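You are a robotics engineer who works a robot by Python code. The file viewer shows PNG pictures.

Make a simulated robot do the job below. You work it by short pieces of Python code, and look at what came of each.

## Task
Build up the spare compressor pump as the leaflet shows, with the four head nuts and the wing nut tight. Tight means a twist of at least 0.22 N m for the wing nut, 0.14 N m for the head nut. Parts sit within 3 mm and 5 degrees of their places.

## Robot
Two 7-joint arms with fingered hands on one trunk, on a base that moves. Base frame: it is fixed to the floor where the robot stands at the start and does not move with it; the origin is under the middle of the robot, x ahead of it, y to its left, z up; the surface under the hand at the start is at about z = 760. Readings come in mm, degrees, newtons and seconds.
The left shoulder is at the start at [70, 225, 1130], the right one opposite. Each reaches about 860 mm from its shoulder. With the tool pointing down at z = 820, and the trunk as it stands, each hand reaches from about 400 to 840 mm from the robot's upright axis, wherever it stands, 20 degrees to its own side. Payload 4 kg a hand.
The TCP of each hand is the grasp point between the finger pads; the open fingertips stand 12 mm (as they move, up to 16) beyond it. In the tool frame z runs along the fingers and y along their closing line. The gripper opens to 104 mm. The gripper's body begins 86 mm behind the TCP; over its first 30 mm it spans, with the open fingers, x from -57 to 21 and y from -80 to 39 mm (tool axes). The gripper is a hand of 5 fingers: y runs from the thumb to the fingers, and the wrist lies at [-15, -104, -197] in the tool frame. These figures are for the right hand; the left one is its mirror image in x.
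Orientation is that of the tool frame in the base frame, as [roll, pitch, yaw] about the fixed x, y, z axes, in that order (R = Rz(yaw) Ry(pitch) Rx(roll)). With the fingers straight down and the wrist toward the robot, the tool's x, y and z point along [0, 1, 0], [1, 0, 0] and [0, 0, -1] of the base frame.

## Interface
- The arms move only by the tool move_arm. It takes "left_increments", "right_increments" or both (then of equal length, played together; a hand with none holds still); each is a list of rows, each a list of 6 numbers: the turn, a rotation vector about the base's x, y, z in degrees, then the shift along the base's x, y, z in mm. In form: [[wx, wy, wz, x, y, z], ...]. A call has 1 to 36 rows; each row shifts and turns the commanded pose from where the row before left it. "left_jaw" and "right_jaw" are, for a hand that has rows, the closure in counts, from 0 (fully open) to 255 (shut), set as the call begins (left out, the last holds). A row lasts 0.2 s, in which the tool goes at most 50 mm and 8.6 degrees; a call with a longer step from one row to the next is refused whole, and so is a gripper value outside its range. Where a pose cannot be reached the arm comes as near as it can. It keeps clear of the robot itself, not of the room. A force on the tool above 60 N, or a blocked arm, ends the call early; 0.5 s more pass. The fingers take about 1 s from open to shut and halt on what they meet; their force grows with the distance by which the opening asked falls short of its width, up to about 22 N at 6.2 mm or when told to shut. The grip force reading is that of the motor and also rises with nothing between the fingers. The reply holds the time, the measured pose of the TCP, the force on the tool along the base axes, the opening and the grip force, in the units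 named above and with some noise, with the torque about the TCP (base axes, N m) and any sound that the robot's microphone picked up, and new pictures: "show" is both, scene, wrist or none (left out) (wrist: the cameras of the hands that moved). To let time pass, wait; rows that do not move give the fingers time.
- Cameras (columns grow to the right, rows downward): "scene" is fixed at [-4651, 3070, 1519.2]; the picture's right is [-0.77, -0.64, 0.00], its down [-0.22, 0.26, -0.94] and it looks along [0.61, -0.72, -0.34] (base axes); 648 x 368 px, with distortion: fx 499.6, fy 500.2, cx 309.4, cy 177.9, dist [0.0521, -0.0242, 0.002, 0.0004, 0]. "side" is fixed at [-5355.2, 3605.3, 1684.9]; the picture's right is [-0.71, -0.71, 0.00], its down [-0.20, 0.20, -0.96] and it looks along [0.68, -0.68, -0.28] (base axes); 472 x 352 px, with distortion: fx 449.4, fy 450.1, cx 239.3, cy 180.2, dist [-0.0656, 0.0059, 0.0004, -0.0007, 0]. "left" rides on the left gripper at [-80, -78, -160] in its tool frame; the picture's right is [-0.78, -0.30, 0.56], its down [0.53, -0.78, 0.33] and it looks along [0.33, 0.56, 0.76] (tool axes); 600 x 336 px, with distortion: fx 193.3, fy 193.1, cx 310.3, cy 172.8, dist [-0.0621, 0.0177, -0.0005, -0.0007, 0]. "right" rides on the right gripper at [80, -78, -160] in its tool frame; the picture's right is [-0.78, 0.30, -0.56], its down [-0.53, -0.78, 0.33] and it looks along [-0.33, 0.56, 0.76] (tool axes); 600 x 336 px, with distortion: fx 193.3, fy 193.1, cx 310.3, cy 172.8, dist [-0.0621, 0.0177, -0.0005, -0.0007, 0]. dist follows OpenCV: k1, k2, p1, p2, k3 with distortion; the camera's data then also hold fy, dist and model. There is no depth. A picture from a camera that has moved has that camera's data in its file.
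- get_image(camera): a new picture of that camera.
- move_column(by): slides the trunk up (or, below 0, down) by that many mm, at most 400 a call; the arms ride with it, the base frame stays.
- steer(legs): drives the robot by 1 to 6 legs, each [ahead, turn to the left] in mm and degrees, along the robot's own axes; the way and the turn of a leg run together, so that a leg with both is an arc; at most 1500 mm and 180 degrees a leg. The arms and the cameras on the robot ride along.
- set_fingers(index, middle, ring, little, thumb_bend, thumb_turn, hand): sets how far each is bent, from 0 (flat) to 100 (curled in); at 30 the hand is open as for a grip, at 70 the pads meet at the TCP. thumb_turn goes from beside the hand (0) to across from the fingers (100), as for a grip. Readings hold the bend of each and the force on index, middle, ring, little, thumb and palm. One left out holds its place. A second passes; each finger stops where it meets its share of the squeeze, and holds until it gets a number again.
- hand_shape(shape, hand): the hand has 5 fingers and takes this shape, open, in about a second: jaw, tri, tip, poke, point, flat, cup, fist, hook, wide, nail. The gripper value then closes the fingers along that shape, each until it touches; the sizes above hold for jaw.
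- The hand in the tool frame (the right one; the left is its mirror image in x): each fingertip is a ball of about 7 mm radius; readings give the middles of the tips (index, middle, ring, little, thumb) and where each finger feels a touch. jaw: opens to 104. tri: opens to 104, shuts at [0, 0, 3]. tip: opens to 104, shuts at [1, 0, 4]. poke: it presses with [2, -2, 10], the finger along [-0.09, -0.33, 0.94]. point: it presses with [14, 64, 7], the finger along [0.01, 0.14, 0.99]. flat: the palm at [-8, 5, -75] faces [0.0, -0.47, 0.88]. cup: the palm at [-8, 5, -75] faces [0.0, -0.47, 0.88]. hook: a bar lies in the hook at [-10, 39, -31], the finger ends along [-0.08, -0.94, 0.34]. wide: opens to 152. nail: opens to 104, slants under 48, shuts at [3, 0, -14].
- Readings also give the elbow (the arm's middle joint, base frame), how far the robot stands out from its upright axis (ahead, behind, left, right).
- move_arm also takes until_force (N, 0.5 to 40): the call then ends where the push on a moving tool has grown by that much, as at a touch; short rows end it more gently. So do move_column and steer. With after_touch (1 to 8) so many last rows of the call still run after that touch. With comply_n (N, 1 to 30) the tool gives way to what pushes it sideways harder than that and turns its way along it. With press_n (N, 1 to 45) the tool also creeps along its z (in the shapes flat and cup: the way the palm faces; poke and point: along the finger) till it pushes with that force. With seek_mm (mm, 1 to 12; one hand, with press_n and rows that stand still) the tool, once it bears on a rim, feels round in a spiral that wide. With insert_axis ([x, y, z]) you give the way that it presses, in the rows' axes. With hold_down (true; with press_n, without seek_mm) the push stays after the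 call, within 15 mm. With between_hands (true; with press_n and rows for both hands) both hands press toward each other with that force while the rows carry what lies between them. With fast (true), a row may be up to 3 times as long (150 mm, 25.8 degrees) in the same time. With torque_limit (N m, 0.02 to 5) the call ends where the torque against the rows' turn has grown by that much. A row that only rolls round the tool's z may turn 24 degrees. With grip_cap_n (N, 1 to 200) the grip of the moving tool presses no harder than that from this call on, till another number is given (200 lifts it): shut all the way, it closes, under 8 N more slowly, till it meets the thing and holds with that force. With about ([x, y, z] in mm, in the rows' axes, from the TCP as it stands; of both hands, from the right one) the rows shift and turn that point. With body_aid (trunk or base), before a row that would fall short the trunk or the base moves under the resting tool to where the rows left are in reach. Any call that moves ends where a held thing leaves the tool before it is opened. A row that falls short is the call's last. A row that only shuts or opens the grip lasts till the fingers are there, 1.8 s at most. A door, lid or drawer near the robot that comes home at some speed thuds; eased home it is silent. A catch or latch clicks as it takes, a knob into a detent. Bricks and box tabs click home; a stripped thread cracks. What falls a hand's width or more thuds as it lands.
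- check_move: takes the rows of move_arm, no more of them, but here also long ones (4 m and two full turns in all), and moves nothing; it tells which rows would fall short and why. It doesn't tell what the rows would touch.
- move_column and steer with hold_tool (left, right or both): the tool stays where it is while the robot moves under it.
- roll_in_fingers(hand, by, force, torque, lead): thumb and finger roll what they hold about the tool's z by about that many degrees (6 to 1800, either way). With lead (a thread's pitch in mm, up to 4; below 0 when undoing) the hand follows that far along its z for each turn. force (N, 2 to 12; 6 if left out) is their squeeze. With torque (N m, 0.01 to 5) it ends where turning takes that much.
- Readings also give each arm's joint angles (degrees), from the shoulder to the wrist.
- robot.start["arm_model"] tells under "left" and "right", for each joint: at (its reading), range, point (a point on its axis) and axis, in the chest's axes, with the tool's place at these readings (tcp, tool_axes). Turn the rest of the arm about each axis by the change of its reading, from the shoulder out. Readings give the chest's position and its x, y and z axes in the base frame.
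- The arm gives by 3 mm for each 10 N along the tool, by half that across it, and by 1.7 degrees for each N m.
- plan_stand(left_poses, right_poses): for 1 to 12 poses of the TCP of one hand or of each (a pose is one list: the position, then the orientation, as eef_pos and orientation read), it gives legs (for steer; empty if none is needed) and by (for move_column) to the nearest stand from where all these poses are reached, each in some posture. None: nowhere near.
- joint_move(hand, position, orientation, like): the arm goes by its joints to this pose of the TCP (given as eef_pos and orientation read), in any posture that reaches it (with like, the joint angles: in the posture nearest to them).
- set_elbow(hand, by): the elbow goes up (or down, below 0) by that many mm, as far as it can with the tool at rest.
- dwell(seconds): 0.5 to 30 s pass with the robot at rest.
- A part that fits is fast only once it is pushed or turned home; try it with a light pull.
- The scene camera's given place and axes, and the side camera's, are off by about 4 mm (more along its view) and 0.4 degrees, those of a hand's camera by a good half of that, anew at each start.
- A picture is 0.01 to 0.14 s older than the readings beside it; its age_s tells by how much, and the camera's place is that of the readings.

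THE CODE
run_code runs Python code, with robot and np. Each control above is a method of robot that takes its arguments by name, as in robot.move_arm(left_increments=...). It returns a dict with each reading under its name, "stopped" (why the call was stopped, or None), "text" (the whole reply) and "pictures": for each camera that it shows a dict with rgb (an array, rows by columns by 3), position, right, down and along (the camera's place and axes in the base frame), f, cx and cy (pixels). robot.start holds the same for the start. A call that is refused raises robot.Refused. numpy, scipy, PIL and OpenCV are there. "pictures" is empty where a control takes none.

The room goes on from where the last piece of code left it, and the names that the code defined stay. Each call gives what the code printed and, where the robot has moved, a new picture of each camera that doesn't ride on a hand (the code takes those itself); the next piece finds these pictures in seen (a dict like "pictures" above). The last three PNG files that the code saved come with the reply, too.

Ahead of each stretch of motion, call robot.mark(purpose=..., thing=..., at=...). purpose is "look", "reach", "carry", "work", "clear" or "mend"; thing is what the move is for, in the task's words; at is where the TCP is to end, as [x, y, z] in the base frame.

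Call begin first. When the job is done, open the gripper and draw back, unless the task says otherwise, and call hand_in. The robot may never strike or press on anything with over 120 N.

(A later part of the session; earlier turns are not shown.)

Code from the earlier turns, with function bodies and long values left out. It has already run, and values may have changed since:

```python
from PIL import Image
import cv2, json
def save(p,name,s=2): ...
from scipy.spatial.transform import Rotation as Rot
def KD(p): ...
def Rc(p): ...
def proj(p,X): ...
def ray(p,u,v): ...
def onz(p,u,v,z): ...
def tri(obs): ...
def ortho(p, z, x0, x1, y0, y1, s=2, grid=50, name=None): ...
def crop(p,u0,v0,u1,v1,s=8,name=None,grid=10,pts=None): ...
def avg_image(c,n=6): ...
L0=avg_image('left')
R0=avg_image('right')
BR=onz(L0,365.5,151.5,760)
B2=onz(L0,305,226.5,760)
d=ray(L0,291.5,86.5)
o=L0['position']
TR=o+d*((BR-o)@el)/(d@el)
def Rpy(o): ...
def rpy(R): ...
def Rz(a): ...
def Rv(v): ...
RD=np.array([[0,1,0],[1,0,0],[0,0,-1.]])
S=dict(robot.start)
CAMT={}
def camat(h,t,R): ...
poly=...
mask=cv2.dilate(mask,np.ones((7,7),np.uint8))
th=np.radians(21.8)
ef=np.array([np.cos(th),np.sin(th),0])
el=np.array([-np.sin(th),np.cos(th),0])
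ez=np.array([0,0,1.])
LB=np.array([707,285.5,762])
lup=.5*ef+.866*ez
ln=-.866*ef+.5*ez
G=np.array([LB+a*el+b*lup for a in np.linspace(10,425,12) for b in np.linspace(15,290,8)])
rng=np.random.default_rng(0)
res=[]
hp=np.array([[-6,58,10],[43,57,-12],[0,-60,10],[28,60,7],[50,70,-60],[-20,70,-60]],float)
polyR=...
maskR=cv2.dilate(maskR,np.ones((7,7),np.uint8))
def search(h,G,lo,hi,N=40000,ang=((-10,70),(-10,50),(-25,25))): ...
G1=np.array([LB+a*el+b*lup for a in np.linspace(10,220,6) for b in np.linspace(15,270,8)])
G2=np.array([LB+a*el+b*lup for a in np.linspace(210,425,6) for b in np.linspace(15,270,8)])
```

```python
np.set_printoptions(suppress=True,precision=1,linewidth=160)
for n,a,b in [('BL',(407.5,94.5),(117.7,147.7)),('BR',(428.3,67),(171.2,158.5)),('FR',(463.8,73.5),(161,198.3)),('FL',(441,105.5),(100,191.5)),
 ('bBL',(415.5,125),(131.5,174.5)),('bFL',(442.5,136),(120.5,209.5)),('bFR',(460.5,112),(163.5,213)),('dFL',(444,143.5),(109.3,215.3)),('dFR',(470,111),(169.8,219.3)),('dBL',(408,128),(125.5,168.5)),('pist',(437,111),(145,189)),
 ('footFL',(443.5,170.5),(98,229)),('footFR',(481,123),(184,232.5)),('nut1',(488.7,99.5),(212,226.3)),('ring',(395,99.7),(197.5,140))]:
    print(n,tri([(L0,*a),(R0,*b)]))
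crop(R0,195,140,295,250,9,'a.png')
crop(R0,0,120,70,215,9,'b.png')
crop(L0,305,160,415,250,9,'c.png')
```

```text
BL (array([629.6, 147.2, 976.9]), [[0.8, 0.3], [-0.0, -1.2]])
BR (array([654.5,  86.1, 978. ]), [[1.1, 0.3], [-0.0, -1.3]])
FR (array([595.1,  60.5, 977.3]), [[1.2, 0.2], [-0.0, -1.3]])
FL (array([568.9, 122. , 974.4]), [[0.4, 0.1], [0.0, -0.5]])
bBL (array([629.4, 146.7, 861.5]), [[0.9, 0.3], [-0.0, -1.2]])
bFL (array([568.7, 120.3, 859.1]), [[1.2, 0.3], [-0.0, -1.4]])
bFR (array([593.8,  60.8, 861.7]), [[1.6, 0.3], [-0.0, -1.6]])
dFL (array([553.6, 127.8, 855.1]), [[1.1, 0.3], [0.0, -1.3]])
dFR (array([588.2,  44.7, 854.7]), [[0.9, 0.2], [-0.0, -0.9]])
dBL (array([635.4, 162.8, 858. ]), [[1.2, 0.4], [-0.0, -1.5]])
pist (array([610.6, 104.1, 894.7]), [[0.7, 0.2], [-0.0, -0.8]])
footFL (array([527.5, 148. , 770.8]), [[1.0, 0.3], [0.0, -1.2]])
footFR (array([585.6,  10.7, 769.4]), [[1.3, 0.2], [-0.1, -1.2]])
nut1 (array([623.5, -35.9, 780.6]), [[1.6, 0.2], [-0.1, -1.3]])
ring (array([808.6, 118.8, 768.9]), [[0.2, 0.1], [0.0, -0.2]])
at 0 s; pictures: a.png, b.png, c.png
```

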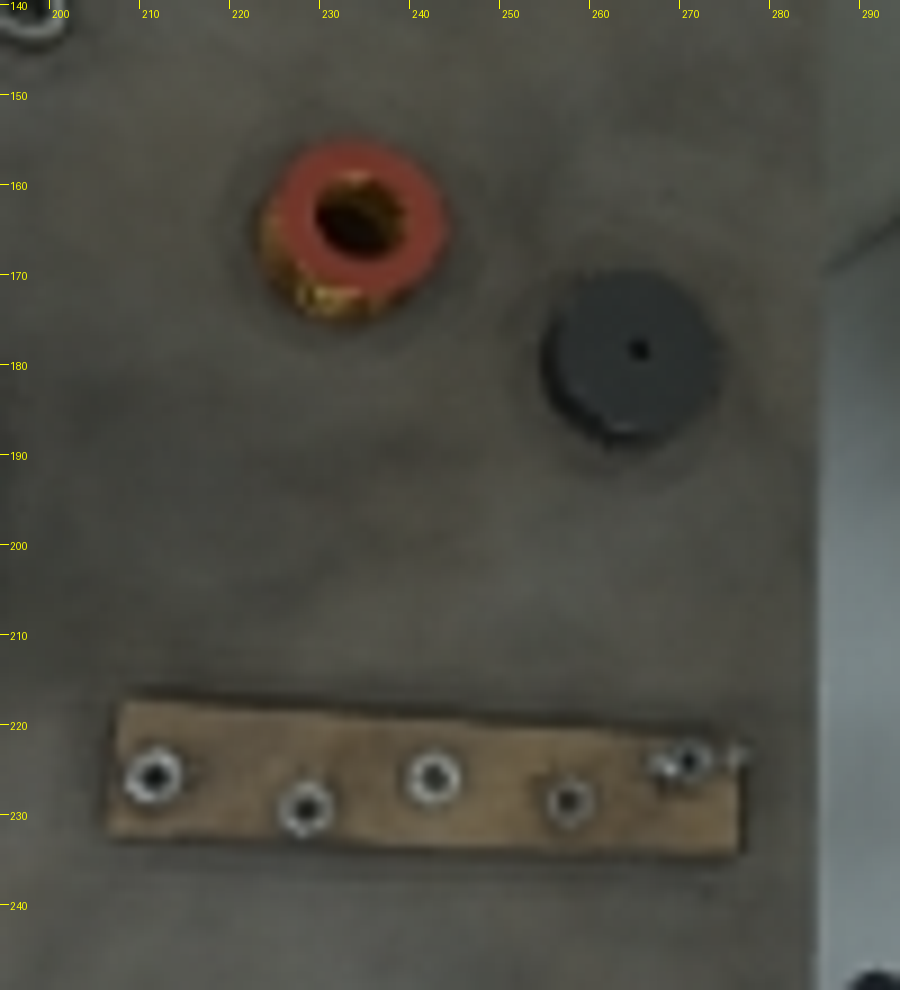

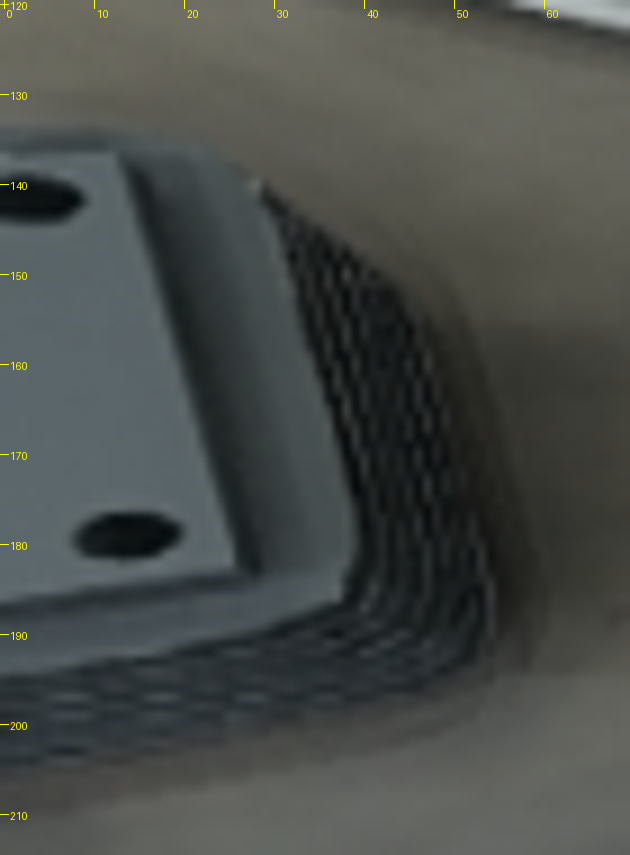

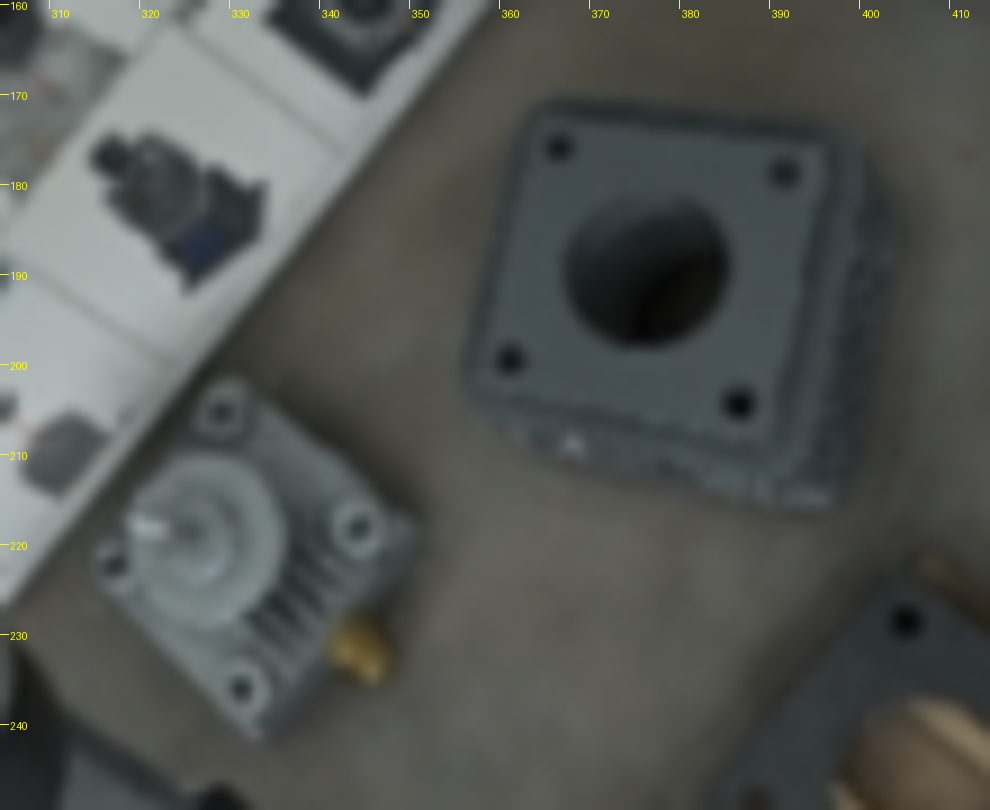

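```python
print('floor/wall',onz(R0,261.5,292,0),onz(R0,260,334,0))
print('table corners',onz(R0,287.5,115,760),onz(R0,285,286,760),onz(L0,392.5,29,760))
# room corner: vertical line, intersect bearings
a=ray(R0,400,86);b=ray(L0,433.5,10)
s=np.linalg.solve(np.stack([a[:2],-b[:2]],1),(L0['position']-R0['position'])[:2]);print('corner',R0['position']+a*s[0])
from scipy.optimize import least_squares
AM=robot.start['arm_model']
def fk(h,q):
    m=AM[h];R=np.eye(3);t=np.zeros(3);pts=[]
    for i in range(7):
        p=np.array(m['point'][i]);ax=np.array(m['axis'][i]);ax=ax/np.linalg.norm(ax)
        pts.append(R@p+t)
        Ri=Rv(ax*(q[i]-m['at'][i])); t=t+R@(p-Ri@p); R=R@Ri
    return R@np.array(m['tcp'])+t, R@np.array(m['tool_axes']).T, np.array(pts)
def ik(h,t,R,chest,q0=None,w=1.):
    m=AM[h];rg=np.array(m['range']);mid=rg.mean(1);hr=(rg[:,1]-rg[:,0])/2
    q0=np.clip(np.array(m['at'] if q0 is None else q0,float),rg[:,0]+1,rg[:,1]-1)
    def f(q):
        a,B,_=fk(h,q)
        return np.r_[a+chest-t,5*Rot.from_matrix(B@R.T).as_rotvec(degrees=True),w*((q-mid)/hr)**4]
    r=least_squares(f,q0,bounds=(rg[:,0],rg[:,1]),max_nfev=60)
    return r.x,np.linalg.norm(r.fun[:6]),np.min(hr-abs(r.x-mid)),fk(h,r.x)[2][3]+chest
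def Rt(yaw,pit=0,rol=0): return Rz(yaw)@Rv([0,-pit,0])@Rv([rol,0,0])@RD
poses=[('left',[398,318,785],Rt(22)),('left',[398,318,1000],Rt(22)),('left',[318,515,785],Rt(22)),('left',[555,310,810],Rt(-42)),('left',[555,310,810],Rt(48)),('left',[550,470,790],Rt(22)),('left',[612,104,900],Rt(22)),('left',[612,104,1050],Rt(22)),('left',[612,104,1050],Rt(-68)),
 ('right',[623,-36,778],Rt(22)),('right',[700,-180,778],Rt(22)),('right',[800,-95,778],Rt(0)),('right',[790,0,778],Rt(0)),('right',[630,147,980],Rt(22)),('right',[612,104,1060],Rt(22)),('right',[684,232,1005],Rt(26,26,14))]
for cz in [1130,1230,1330]:
    print(cz)
    for h,t,R in poses:
        q,e,mg,elb=ik(h,np.array(t),R,np.array([0,0,cz]));print(' ',h,t,q.round(),round(e,1),round(mg),elb.round())
```

```text
floor/wall [ 518.2 -557.     0. ] [ 313.8 -646.2    0. ]
table corners [1114.3  -61.2  760. ] [ 562.1 -296.2  760. ] [1119.9  -57.4  760. ]
corner [1263.8 -315.  1081.1]
1130
  left [398, 318, 785] [ 33.  77. -64. 136.  22. -75.  90.] 0.0 8 [ 127.  542. 1058.]
  left [398, 318, 1000] [101.  83. -84. 142.  68. -93.  79.] 0.0 2 [ 129.  550. 1144.]
  left [318, 515, 785] [ 35. 111. -83. 124.  15. -27.  95.] 0.0 20 [  15.  540. 1214.]
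  left [555, 310, 810] [ 44.  61. -50.  94.  82. -54. -21.] 0.0 50 [ 199.  507. 1016.]
  left [555, 310, 810] [ 54.  50. -64. 105.  30. -96.  94.] 0.0 19 [ 258.  465. 1003.]
  left [550, 470, 790] [ 22.  63. -26.  96.  40. -62.  45.] 0.0 48 [145. 516. 992.]
  left [612, 104, 900] [  93.   26. -100.   94.   55.  -83.   95.] 0.0 32 [ 374.  354. 1144.]
  left [612, 104, 1050] [ 115.   25. -104.   91.   75.  -85.   87.] 0.0 30 [ 351.  346. 1255.]
  left [612, 104, 1050] [ 90.  32. -68.  76. 100. -77. -25.] 0.0 38 [ 358.  386. 1138.]
  right [623, -36, 778] [  81.   23. -105.   83. -129.   46. -122.] 0.0 35 [ 376. -337. 1079.]
  right [700, -180, 778] [  82.   31. -106.   65. -101.   34. -159.] 0.0 13 [ 358. -380. 1085.]
  right [800, -95, 778] [  76.   -7.  -91.    7. -106.   40. -158.] 11.8 5 [ 385. -167. 1050.]
  right [790, 0, 778] [  75.  -15.  -89.    7. -117.   41. -146.] 23.9 5 [ 374. -122. 1051.]
  right [630, 147, 980] [ 100.   -4.  -96.   62. -106.   63. -129.] 0.0 19 [ 393. -180. 1182.]
  right [612, 104, 1060] [ 109.    4.  -95.   71.  -99.   67. -130.] 0.0 27 [ 383. -227. 1235.]
  right [684, 232, 1005] [  95.   -7.  -99.   57. -127.   31. -113.] 0.0 16 [ 394. -167. 1154.]
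1230
  left [398, 318, 785] [  7.  64. -48. 123.   7. -68.  86.] 0.0 21 [ 102.  516. 1077.]
  left [398, 318, 1000] [ 69.  84. -76. 144.  46. -83.  85.] 0.0 0 [ 123.  551. 1214.]
  left [318, 515, 785] [ 22.  96. -82. 112. -10. -29. 119.] 0.0 32 [  66.  555. 1247.]
  left [555, 310, 810] [ 31.  52. -41.  84.  76. -50. -30.] 0.0 60 [ 192.  476. 1053.]
  left [555, 310, 810] [ 47.  46. -70.  95.  23. -85.  99.] 0.0 30 [ 252.  450. 1070.]
  left [550, 470, 790] [ 18.  55. -29.  85.  32. -51.  45.] 0.0 59 [ 146.  490. 1049.]
  left [612, 104, 900] [ 76.  25. -93.  90.  39. -81.  94.] 0.0 34 [ 366.  349. 1153.]
  left [612, 104, 1050] [ 101.   26. -102.   95.   62.  -83.   94.] 0.0 32 [ 369.  353. 1285.]
  left [612, 104, 1050] [ 78.  34. -68.  80.  94. -70. -27.] 0.0 45 [ 349.  395. 1180.]
  right [623, -36, 778] [  71.   18. -107.   71. -137.   37. -120.] 0.0 27 [ 369. -311. 1119.]
  right [700, -180, 778] [  71.   24. -106.   50.  -97.   24. -167.] 0.0 5 [ 360. -343. 1126.]
  right [800, -95, 778] [  67.   -6.  -95.    7. -108.   29. -153.] 39.8 5 [ 370. -170. 1103.]
  right [790, 0, 778] [  67.  -14.  -98.    7. -117.   31. -139.] 51.8 5 [ 359. -127. 1104.]
  right [630, 147, 980] [  90.   -5. -100.   62. -116.   57. -124.] 0.0 18 [ 397. -178. 1224.]
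  right [612, 104, 1060] [ 100.    5.  -99.   76. -109.   62. -123.] 0.0 28 [ 396. -233. 1282.]
  right [684, 232, 1005] [  82.   -8.  -98.   53. -144.   27. -106.] 0.0 15 [ 391. -160. 1184.]
1330
  left [398, 318, 785] [  2.  53. -48. 105.  -4. -58.  86.] 0.0 39 [  89.  479. 1120.]
  left [398, 318, 1000] [ 36.  78. -64. 137.  25. -76.  90.] 0.0 7 [ 126.  544. 1266.]
  left [318, 515, 785] [-20.  77. -40.  95. -16. -27. 114.] 0.0 46 [  55.  543. 1243.]
  left [555, 310, 810] [ 23.  38. -30.  68.  71. -48. -47.] 0.0 61 [ 190.  420. 1091.]
  left [555, 310, 810] [ 27.  33. -49.  80.   5. -75.  89.] 0.0 40 [ 213.  392. 1083.]
  left [550, 470, 790] [ 19.  46. -35.  67.  27. -38.  44.] 0.0 65 [ 163.  455. 1112.]
  left [612, 104, 900] [ 56.  21. -80.  79.  22. -77.  87.] 0.0 38 [ 332.  327. 1156.]
  left [612, 104, 1050] [ 85.  26. -97.  93.  47. -82.  95.] 0.0 33 [ 373.  353. 1300.]
  left [612, 104, 1050] [ 67.  33. -66.  78.  88. -63. -32.] 0.0 52 [ 337.  389. 1225.]
  right [623, -36, 778] [  60.   10. -108.   49. -139.   25. -123.] 0.0 25 [ 351. -261. 1160.]
  right [700, -180, 778] [  62.   15. -112.   33.  -90.   13. -172.] 21.4 0 [ 352. -291. 1171.]
  right [800, -95, 778] [  59.   -5.  -85.    7. -129.   21. -144.] 81.6 5 [ 350. -174. 1162.]
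  right [790, 0, 778] [  59.  -12.  -94.    7. -133.   23. -129.] 93.1 5 [ 341. -134. 1164.]
  right [630, 147, 980] [  79.   -7. -103.   54. -124.   49. -123.] 0.0 16 [ 388. -163. 1263.]
  right [612, 104, 1060] [  89.    4. -103.   74. -120.   56. -118.] 0.0 27 [ 400. -228. 1323.]
  right [684, 232, 1005] [  68.  -13.  -91.   40. -157.   19. -110.] 0.0 7 [ 364. -134. 1210.]
at 0 s; pictures: none, as the robot has not moved
```

```python
from scipy.spatial.transform import Slerp
from scipy.ndimage import gaussian_filter1d
def upd(r):
    for k,v in r.items():
        if k!='pictures': S[k]=v
    return r
def pose(h): return np.array(S[h+'_eef_pos'],float),Rpy(S[h+'_orientation'])
def brief(r,hs=('left','right')):
    print('t',r.get('time'),'stopped',r.get('stopped'))
    for h in hs:
        if h+'_eef_pos' in r: print(' ',h,r[h+'_eef_pos'],r[h+'_orientation'],'F',r[h+'_contact_force'],'T',r[h+'_torque'],'w',r[h+'_grip_width'],'g',r[h+'_grip_force'],'ff',r[h+'_finger forces'])
def dense(h,wps,vmax,wmax,rnd):
    t0,R0_=pose(h);T=[t0];Rs=[R0_]
    for w in wps:
        T.append(np.array(w[0],float));Rs.append(Rs[-1] if len(w)<2 or w[1] is None else w[1])
    T=np.array(T);RR=Rot.from_matrix(np.array(Rs))
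    c=np.array([max(np.linalg.norm(T[i+1]-T[i])/vmax,np.degrees((RR[i+1]*RR[i].inv()).magnitude())/wmax,1e-3) for i in range(len(T)-1)])
    s=np.r_[0,np.cumsum(c)];u=np.linspace(0,s[-1],400)
    X=np.stack([np.interp(u,s,T[:,k]) for k in range(3)],1)
    Q=Slerp(s,RR)(np.clip(u,0,s[-1])).as_quat()
    for i in range(1,len(Q)):
        if Q[i]@Q[i-1]<0:Q[i]=-Q[i]
    if len(T)>2 and rnd>0:
        sg=min(rnd/s[-1]*400,100)
        def sm(A):
            B=np.r_[2*A[0]-A[:0:-1],A,2*A[-1]-A[-2::-1]];return gaussian_filter1d(B,sg,axis=0)[399:799]
        X=sm(X);Q=sm(Q)
    return s[-1],X,Q
def rows_for(D,n):
    L,X,Q=D
    ramp=min(2.5,n/2)
    v=np.minimum(1,np.minimum((np.arange(n)+.7)/ramp,(n-np.arange(n)-.3)/ramp));u=np.r_[0,np.cumsum(v)]/v.sum()*399
    Xi=np.stack([np.interp(u,np.arange(400),X[:,k]) for k in range(3)],1)
    Qi=Rot.from_quat(np.stack([np.interp(u,np.arange(400),Q[:,k]) for k in range(4)],1))
    return [np.r_[(Qi[i+1]*Qi[i].inv()).as_rotvec(degrees=True),Xi[i+1]-Xi[i]].round(3).tolist() for i in range(n)]
def plan(left=None,right=None,vmax=42,wmax=7.5,rnd=0.5):
    D={h:dense(h,w,vmax,wmax,rnd) for h,w in (('left',left),('right',right)) if w is not None}
    n=int(np.ceil(max(d[0] for d in D.values())))+ (2 if max(d[0] for d in D.values())>1 else 0)
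    while True:
        out={h+'_increments':rows_for(d,n) for h,d in D.items()}
        if all(np.linalg.norm(r[:3])<8.5 and np.linalg.norm(r[3:])<49.5 for rs in out.values() for r in rs): return out
        n+=1
def go(left=None,right=None,vmax=42,wmax=7.5,rnd=0.5,hold=0,**kw):
    a=plan(left,right,vmax,wmax,rnd)
    for k in a: a[k]=a[k]+[[0]*6]*hold
    r=upd(robot.move_arm(**a,**kw));brief(r,[k[:-11] for k in a]);return r
def shot(c,n=5):
    p=avg_image(c,n);p['tcp'],p['R']=pose(c);p['hand']=c;return p
L0['tcp'],L0['R']=pose('left');L0['hand']='left';R0['tcp'],R0['R']=pose('right');R0['hand']='right'
robot.mark(purpose='reach',thing='base gasket',at=[398,318,900])
r=upd(robot.move_column(by=120,hold_tool='both'));brief(r);print(r['chest position'])
a=plan(left=[([398,318,900],Rt(22))],right=[([650,60,1130],Rt(14,12,5)),([700,255,1040],Rt(29,26,11))])
print(robot.check_move(**a)['text'])
```

```text
t 2.4 stopped None
  left [439.7, 334.8, 1152.9] [-179.9, 0.0, 90.1] F [-0.7, -0.7, 0.1] T [0.01, 0.03, 0.01] w 103.8 g 0.1 ff [0.0, 0.0, 0.1, 0.0, 0.0, 0.0]
  right [613.8, -80.8, 1160.4] [-180.0, 0.1, 90.1] F [-0.7, 0.4, -0.1] T [-0.02, -0.01, 0.04] w 103.6 g 0.1 ff [0.1, 0.1, 0.0, 0.1, 0.1, 0.1]
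[0.1, -0.4, 1251.1]
every row is in reach
left fingertips at the last pose, as now bent (base frame): [[454.0, 334.0, 898.0], [448.0, 350.0, 897.0], [443.0, 366.0, 901.0], [435.0, 379.0, 920.0], [343.0, 295.0, 899.0]]
right fingertips at the last pose, as now bent (base frame): [[743.0, 288.0, 1064.0], [754.0, 275.0, 1060.0], [762.0, 259.0, 1061.0], [763.0, 239.0, 1074.0], [654.0, 232.0, 1012.0]]
at 2 s; pictures: scene, side
```

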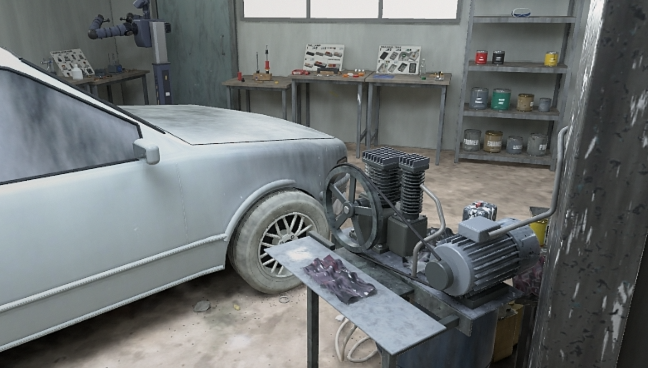

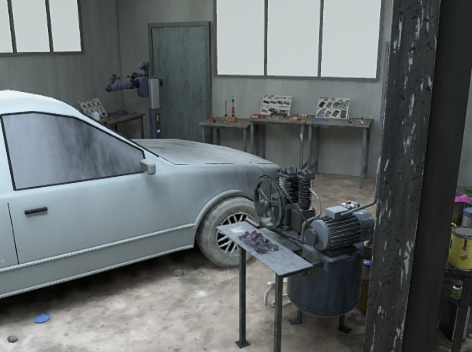

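```python
robot.mark(purpose='look',thing='leaflet',at=[700,255,1040])
r=upd(robot.move_arm(**a));brief(r)
L1=shot('left');R1=shot('right',10)
def plane(p,O,a,b,w,h,s,name=None):
    A=(np.arange(int(w*s))+.5)/s;B=(np.arange(int(h*s))+.5)/s
    X=O+A[None,:,None]*a+B[:,None,None]*b
    uv=proj(p,X).astype(np.float32)
    im=Image.fromarray(cv2.remap(np.asarray(p['rgb']),uv[...,0],uv[...,1],cv2.INTER_LANCZOS4))
    if name: im.save(name)
    return im
save(L1,'a.png');save(R1,'b.png')
plane(R1,LB+450*el+315*lup,-el,-lup,470,330,3.2,'c.png')
```

```text
t 5.1 stopped None
  left [397.0, 318.4, 900.5] [179.9, 0.1, 111.8] F [-0.3, 0.3, 0.0] T [-0.01, -0.01, 0.0] w 103.8 g 0.1 ff [0.0, 0.0, 0.0, 0.0, 0.0, 0.1]
  right [700.0, 256.5, 1039.3] [153.7, -10.1, 123.9] F [-1.1, 0.1, 0.4] T [0.0, 0.0, 0.02] w 103.8 g 0.1 ff [0.0, 0.0, 0.1, 0.1, 0.0, 0.0]
at 5 s; pictures: scene, side, a.png, b.png, c.png
```

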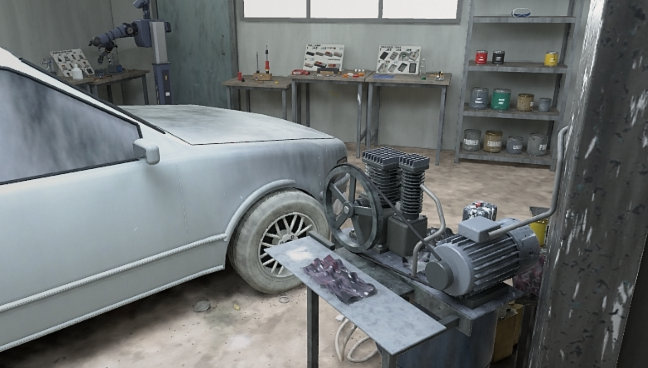

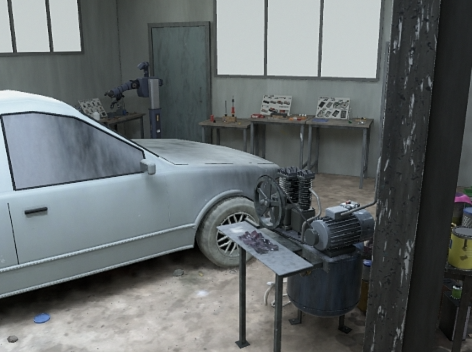

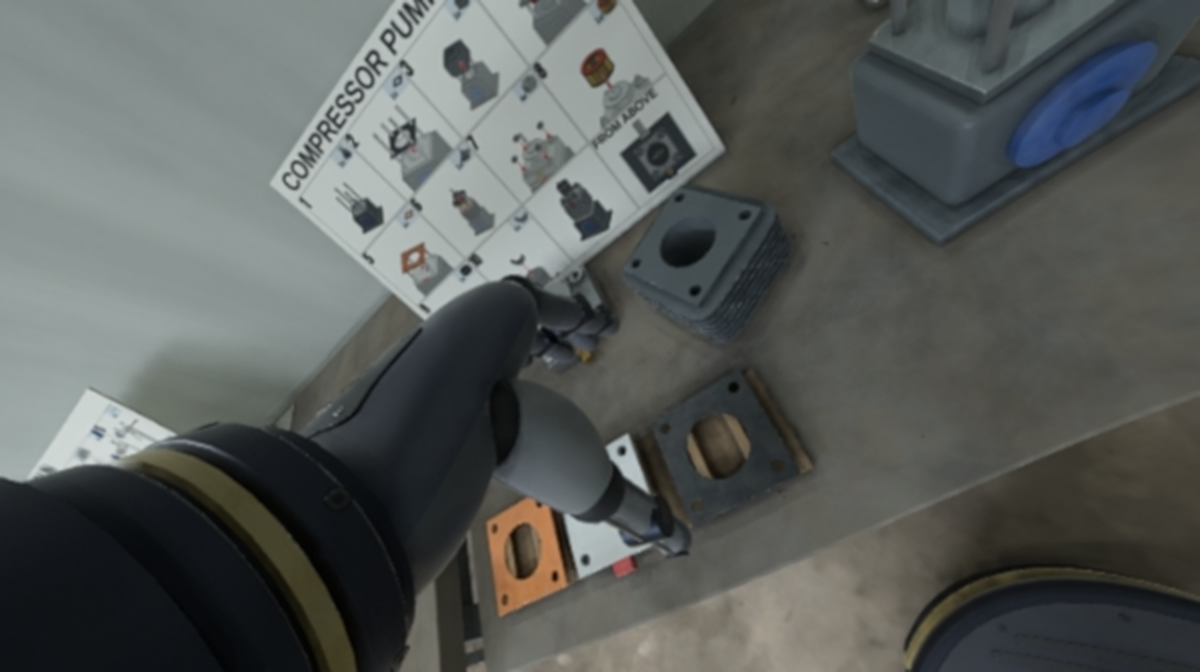

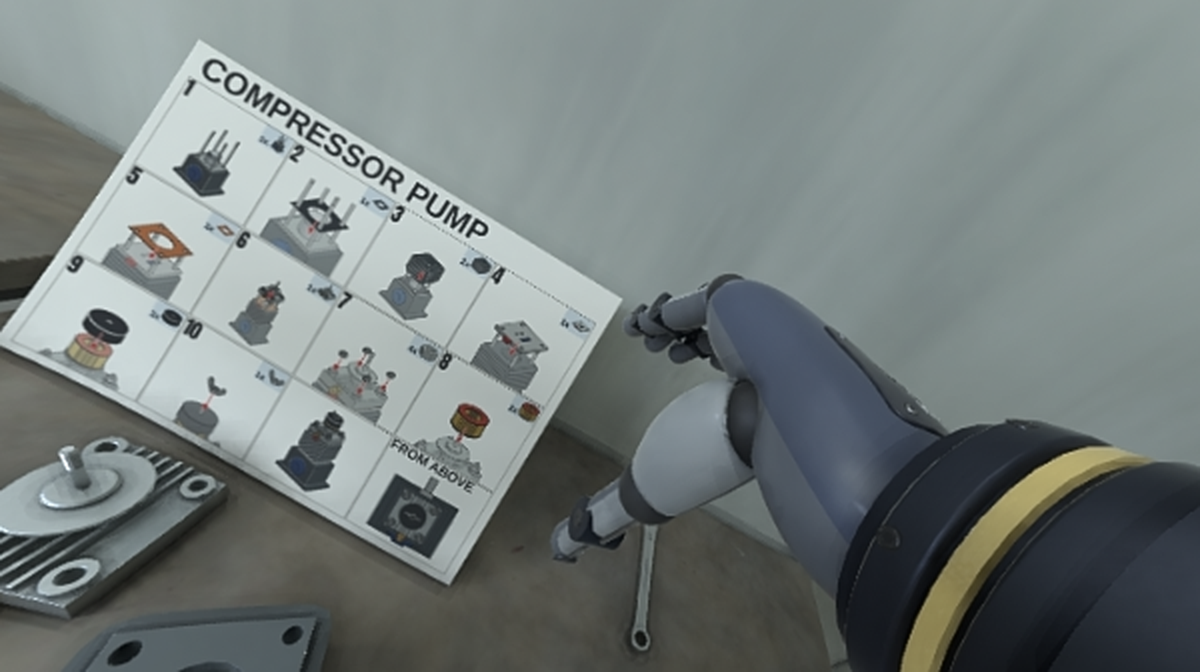

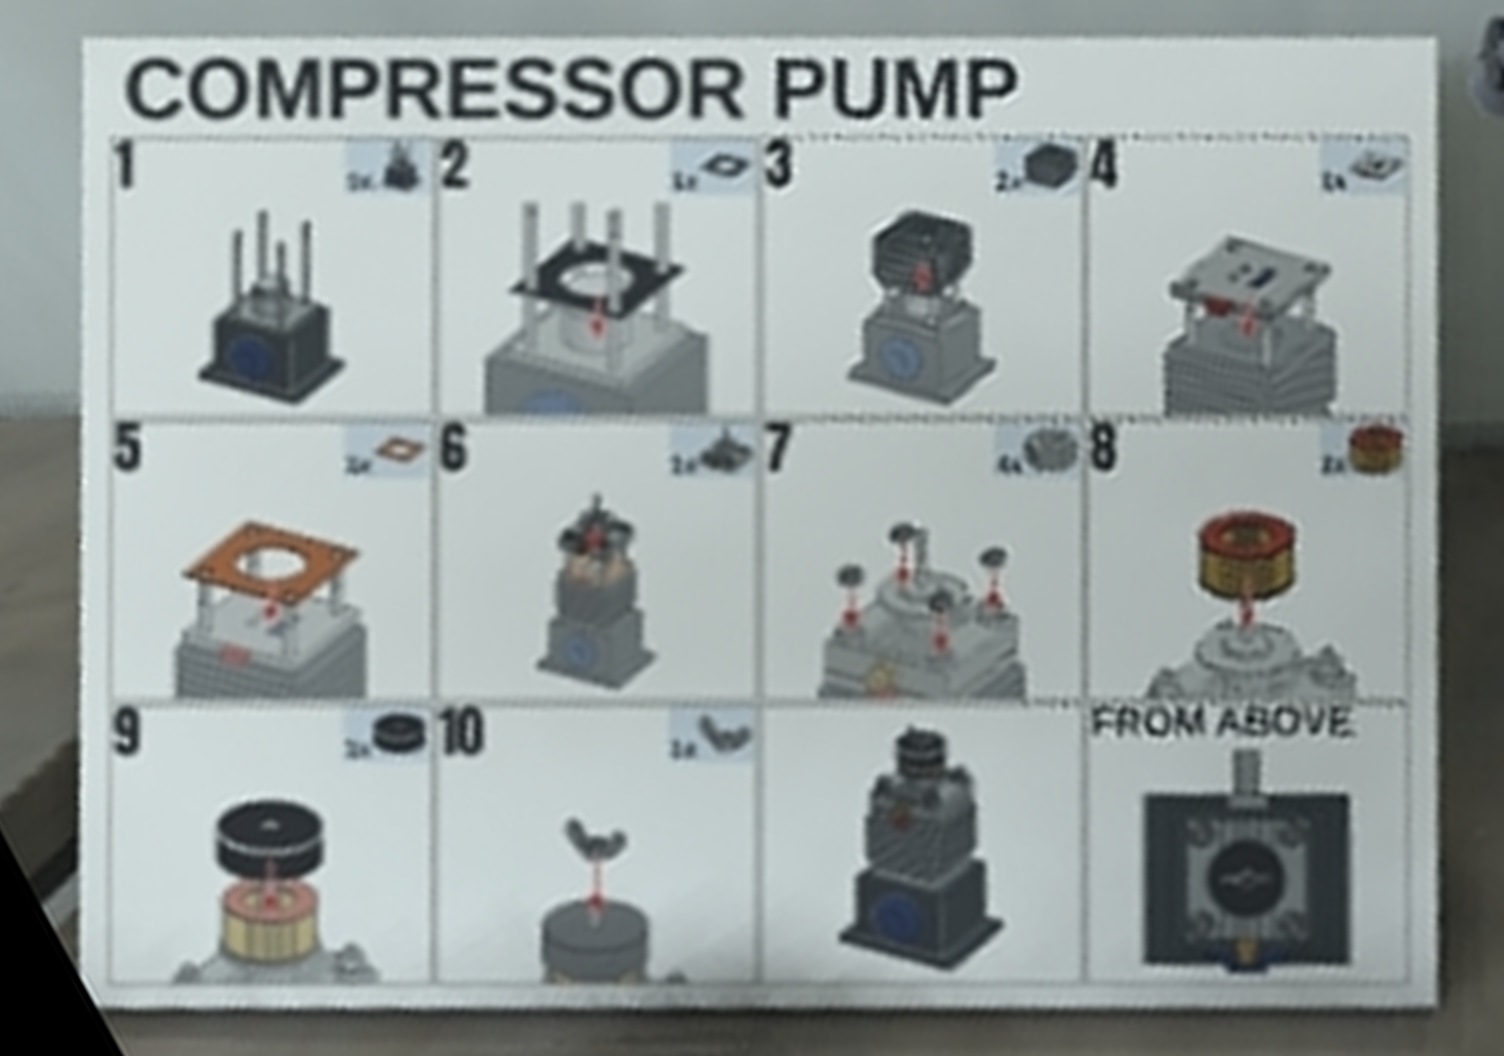

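```python
def enh(p,g=1.8,gain=1.0):
    q=dict(p);q['rgb']=np.clip(255*gain*(np.asarray(p['rgb'])/255.)**(1/g),0,255).astype(np.uint8);return q
crop(enh(L1,1,2.2),300,175,415,275,9,'a.png')
crop(enh(L1,1,1.8),300,85,405,180,10,'b.png')
plane(R1,LB+220*el+280*lup,-el,-lup,210,100,7,'c.png')
```

```text
at 5 s; pictures: a.png, b.png, c.png
```

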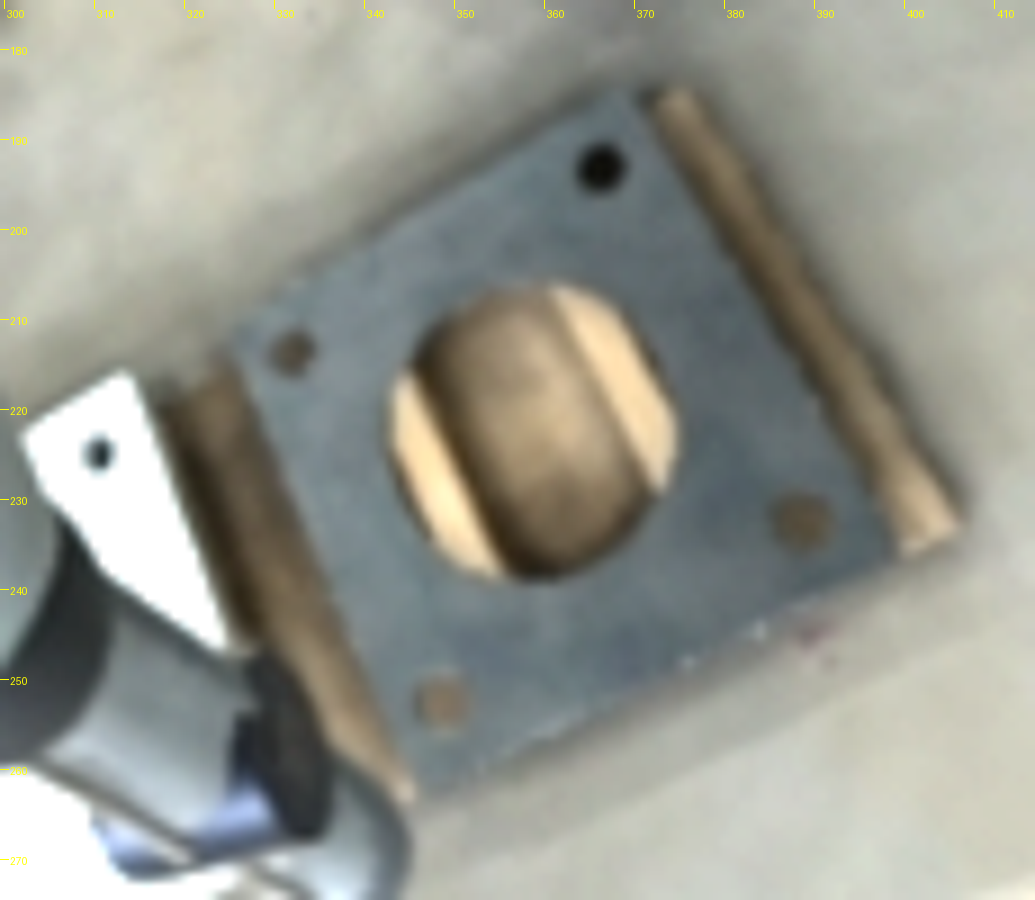

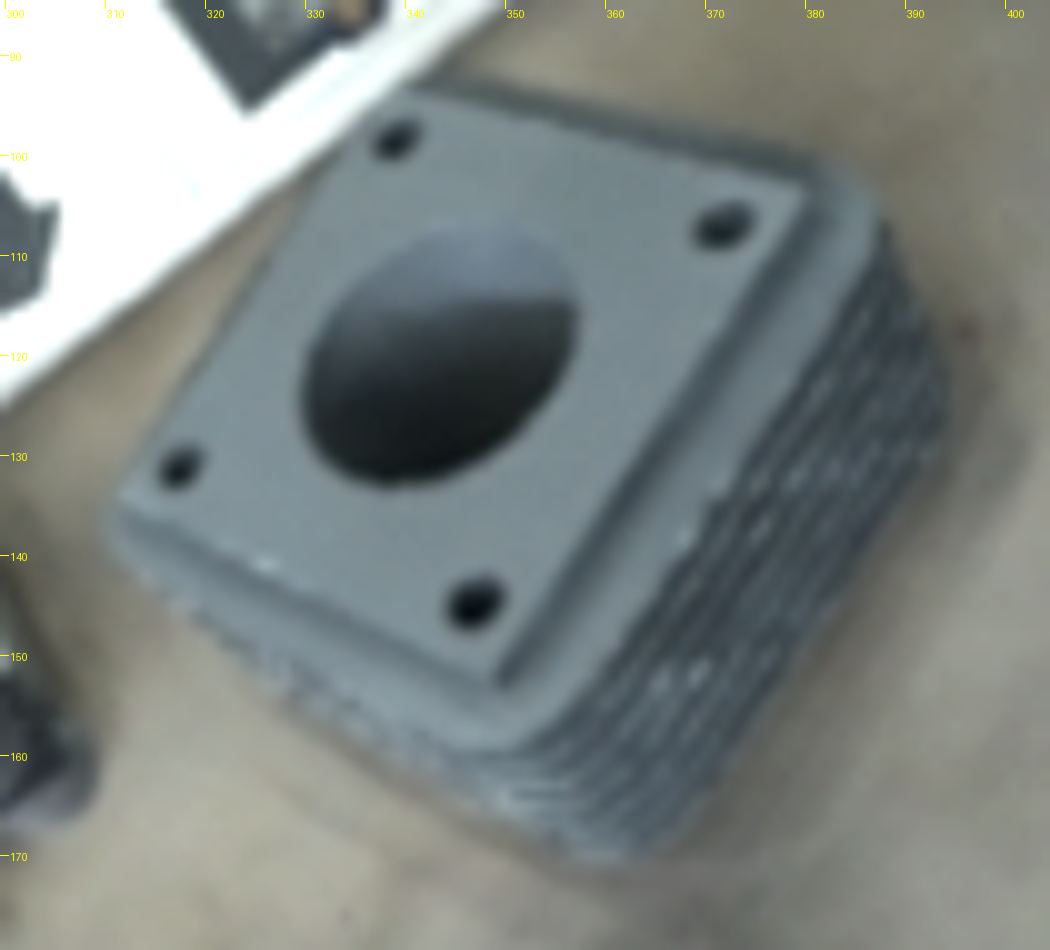

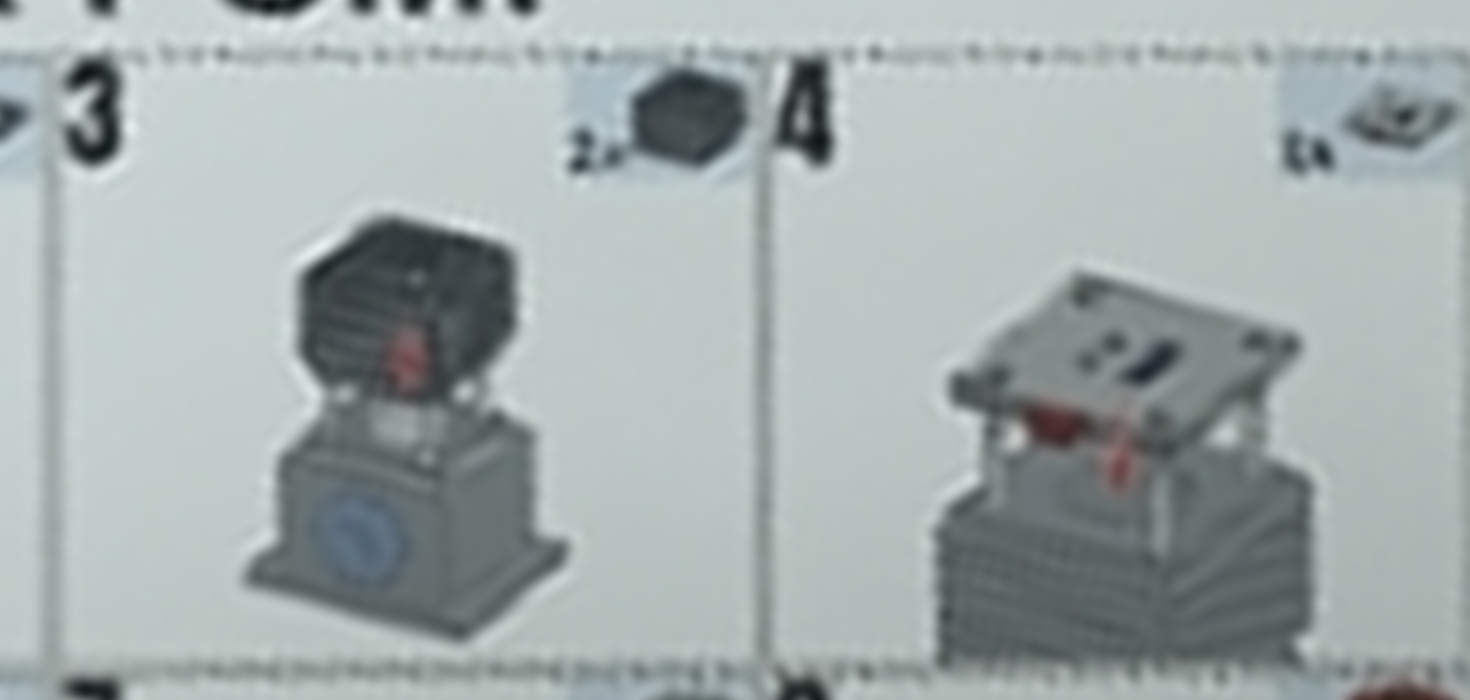

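```python
from scipy.ndimage import map_coordinates, gaussian_filter
from scipy.optimize import minimize
def samp(p,X):
    uv=proj(p,X);im=np.asarray(p['rgb']).astype(float)
    return np.stack([map_coordinates(im[...,c],[uv[...,1],uv[...,0]],order=3,mode='nearest') for c in range(3)],-1) 
def disc(p,u,v,z,r,fitr=True,arc=(0,360),lim=1.8):
    # refine the centre of a level circle by its edge; returns pixel of centre, radius
    if 'sp' not in p:
        from scipy.ndimage import spline_filter
        p['sp']=[spline_filter(np.asarray(p['rgb'])[...,c].astype(float)) for c in range(3)]
    C=onz(p,u,v,z);a=np.radians(np.linspace(*arc,48,endpoint=False));D=np.stack([np.cos(a),np.sin(a),0*a],1)
    px=1/np.linalg.norm(proj(p,C+D)-proj(p,C),axis=1).mean()
    def sm(X):
        uv=proj(p,X);return np.stack([map_coordinates(s,[uv[:,1],uv[:,0]],order=3,prefilter=False,mode='nearest') for s in p['sp']],1)
    def f(x):
        c=C+[x[0],x[1],0];rr=r+(x[2] if fitr else 0)
        g=sm(c+D*(rr+.7*px))-sm(c+D*(rr-.7*px))
        return -np.mean(np.sqrt(np.linalg.norm(g,axis=1)+1))+ 10*max(0,np.hypot(x[0],x[1])/px-lim)+10*max(0,abs(x[2])-1.5*px)
    o=minimize(f,[0,0,0],method='Nelder-Mead',options=dict(initial_simplex=np.r_[np.zeros((1,3)),np.eye(3)*.5*px],xatol=.01,fatol=1e-4))
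    q=proj(p,C+[o.x[0],o.x[1],0]);return q[0],q[1],r+(o.x[2] if fitr else 0)
OBS=[]
def add(p,name,u,v,z=None,r=None,**k):
    if r: 
        u2,v2,rr=disc(p,u,v,z,r,**k);print(name,round(u2,2),round(v2,2),'d',round(u2-u,1),round(v2-v,1),'r',round(rr,2));u,v=u2,v2
    OBS.append((p,name,u,v))
for n,a,b in [('g1BR',(405,228.5),(366.2,193)),('g1BL',(388.5,248.7),(332,213.7)),('g1FR',(429.8,248),(388.7,232.5)),('g1FL',(411.5,269.3),(348.7,252.6))]:
    add(L0,n,*a,782,4.7);add(L1,n,*b,782,4.7)
add(L0,'g1C',408.3,248.3,782,24);add(L1,'g1C',358.5,222.5,782,24)
for n,a,b in [('cyA',(366.5,176),(339,98.5)),('cyB',(391.7,178.7),(371.8,107)),('cyC',(386.6,204.4),(347,144.7)),('cyD',(361.2,199.5),(317.5,131.2))]:
    add(L0,n,*a,835,4.7);add(L1,n,*b,835,4.7)
add(R0,'cyB',13.7,179,835,4.7)
add(R1,'cyA',62.5,326.3,835,4.7);add(R1,'cyB',146,317.3,835,4.7)
for n,a in [('vpBR',(377.4,261)),('vpBL',(360.8,280.3)),('vpFR',(399.2,282.8)),('vpFL',(381.2,303.3))]: add(L0,n,*a,785,4.7)
add(L1,'vpBR',310.5,225,785,4.7);add(L1,'vpFL',293,282.5,785,4.7)
for n,a,b in [('g2BR',(351.7,291.5),(269,251.5)),('g2BL',(336.2,309.2),(247,264)),('g2FR',(370.9,315),(277.7,287.7)),('g2FL',(353.6,334),(252.7,299.7))]:
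    if n!='g2FL': add(L0,n,*a,782,4.7)
    if n!='g2BR': add(L1,n,*b,782,4.7)
for n in sorted(set(o[1] for o in OBS)):
    ob=[(p,u,v) for p,m,u,v in OBS if m==n]
    if len(ob)>1: print(n,*tri(ob))
crop(R1,0,205,175,336,7,'a.png');crop(L1,235,205,335,315,8,'b.png')
```

```text
g1BR 405.24 228.62 d 0.2 0.1 r 3.62
g1BR 366.3 193.24 d 0.1 0.2 r 3.98
g1BL 388.55 248.85 d 0.0 0.2 r 4.38
g1BL 332.08 213.82 d 0.1 0.1 r 4.23
g1FR 429.88 247.83 d 0.1 -0.2 r 3.98
g1FR 388.37 232.42 d -0.3 -0.1 r 4.39
g1FL 411.49 268.99 d -0.0 -0.3 r 4.13
g1FL 347.69 252.62 d -1.0 0.0 r 3.94
g1C 408.25 248.18 d -0.1 -0.1 r 24.41
g1C 358.12 222.31 d -0.4 -0.2 r 23.46
cyA 366.7 176.01 d 0.2 0.0 r 3.47
cyA 339.2 98.62 d 0.2 0.1 r 3.71
cyB 391.76 178.82 d 0.1 0.1 r 3.81
cyB 371.98 107.14 d 0.2 0.1 r 4.06
cyC 386.67 204.54 d 0.1 0.1 r 3.5
cyC 347.07 144.92 d 0.1 0.2 r 4.0
cyD 361.27 199.59 d 0.1 0.1 r 3.74
cyD 317.56 131.48 d 0.1 0.3 r 3.59
cyB 13.8 179.07 d 0.1 0.1 r 4.52
cyA 62.25 326.04 d -0.2 -0.3 r 4.63
cyB 145.79 317.1 d -0.2 -0.2 r 4.62
vpBR 377.39 261.18 d -0.0 0.2 r 3.38
vpBL 361.02 280.43 d 0.2 0.1 r 3.52
vpFR 399.42 282.88 d 0.2 0.1 r 3.62
vpFL 381.35 303.44 d 0.1 0.1 r 3.85
vpBR 310.48 224.98 d -0.0 -0.0 r 3.83
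vpFL 291.54 282.71 d -1.5 0.2 r 7.23
g2BR 351.76 291.75 d 0.1 0.3 r 3.39
g2BL 336.18 309.44 d -0.0 0.2 r 3.83
g2BL 246.91 263.9 d -0.1 -0.1 r 4.12
g2FR 371.01 315.24 d 0.1 0.2 r 3.4
g2FR 277.03 287.74 d -0.7 0.0 r 3.52
g2FL 251.94 299.48 d -0.8 -0.2 r 4.28
cyA [553.5 310.6 891.1] [[1.8, 6.1], [-15.2, -5.3], [23.8, 15.5]]
cyB [569.3 279.1 819.4] [[-6.8, 0.2], [-8.0, -0.1], [4.3, -11.9], [-17.0, 54.2]]
cyC [505.2 307.9 828.3] [[-0.1, 0.3], [0.4, -0.5]]
cyD [548.  358.4 829.2] [[-0.1, 0.4], [0.4, -0.6]]
g1BL [418.6 364.3 774.7] [[0.1, 0.4], [0.2, -0.6]]
g1BR [445.4 304.  772. ] [[-0.0, 0.5], [0.4, -0.7]]
g1C [401.8 321.  772.7] [[0.1, 0.6], [0.2, -0.8]]
g1FL [358.5 335.9 784.3] [[0.3, 0.7], [0.0, -1.1]]
g1FR [384.  277.4 776.9] [[0.1, 0.6], [0.2, -0.9]]
g2BL [334.2 561.9 775.4] [[0.1, 0.4], [0.1, -0.5]]
g2FR [299.5 474.6 776.1] [[0.2, 0.4], [-0.0, -0.6]]
vpBR [402.2 402.2 782.1] [[0.1, 0.5], [0.1, -0.7]]
vpFL [314.  434.5 787. ] [[0.8, 1.4], [-0.1, -2.1]]
at 5 s; pictures: a.png, b.png
```

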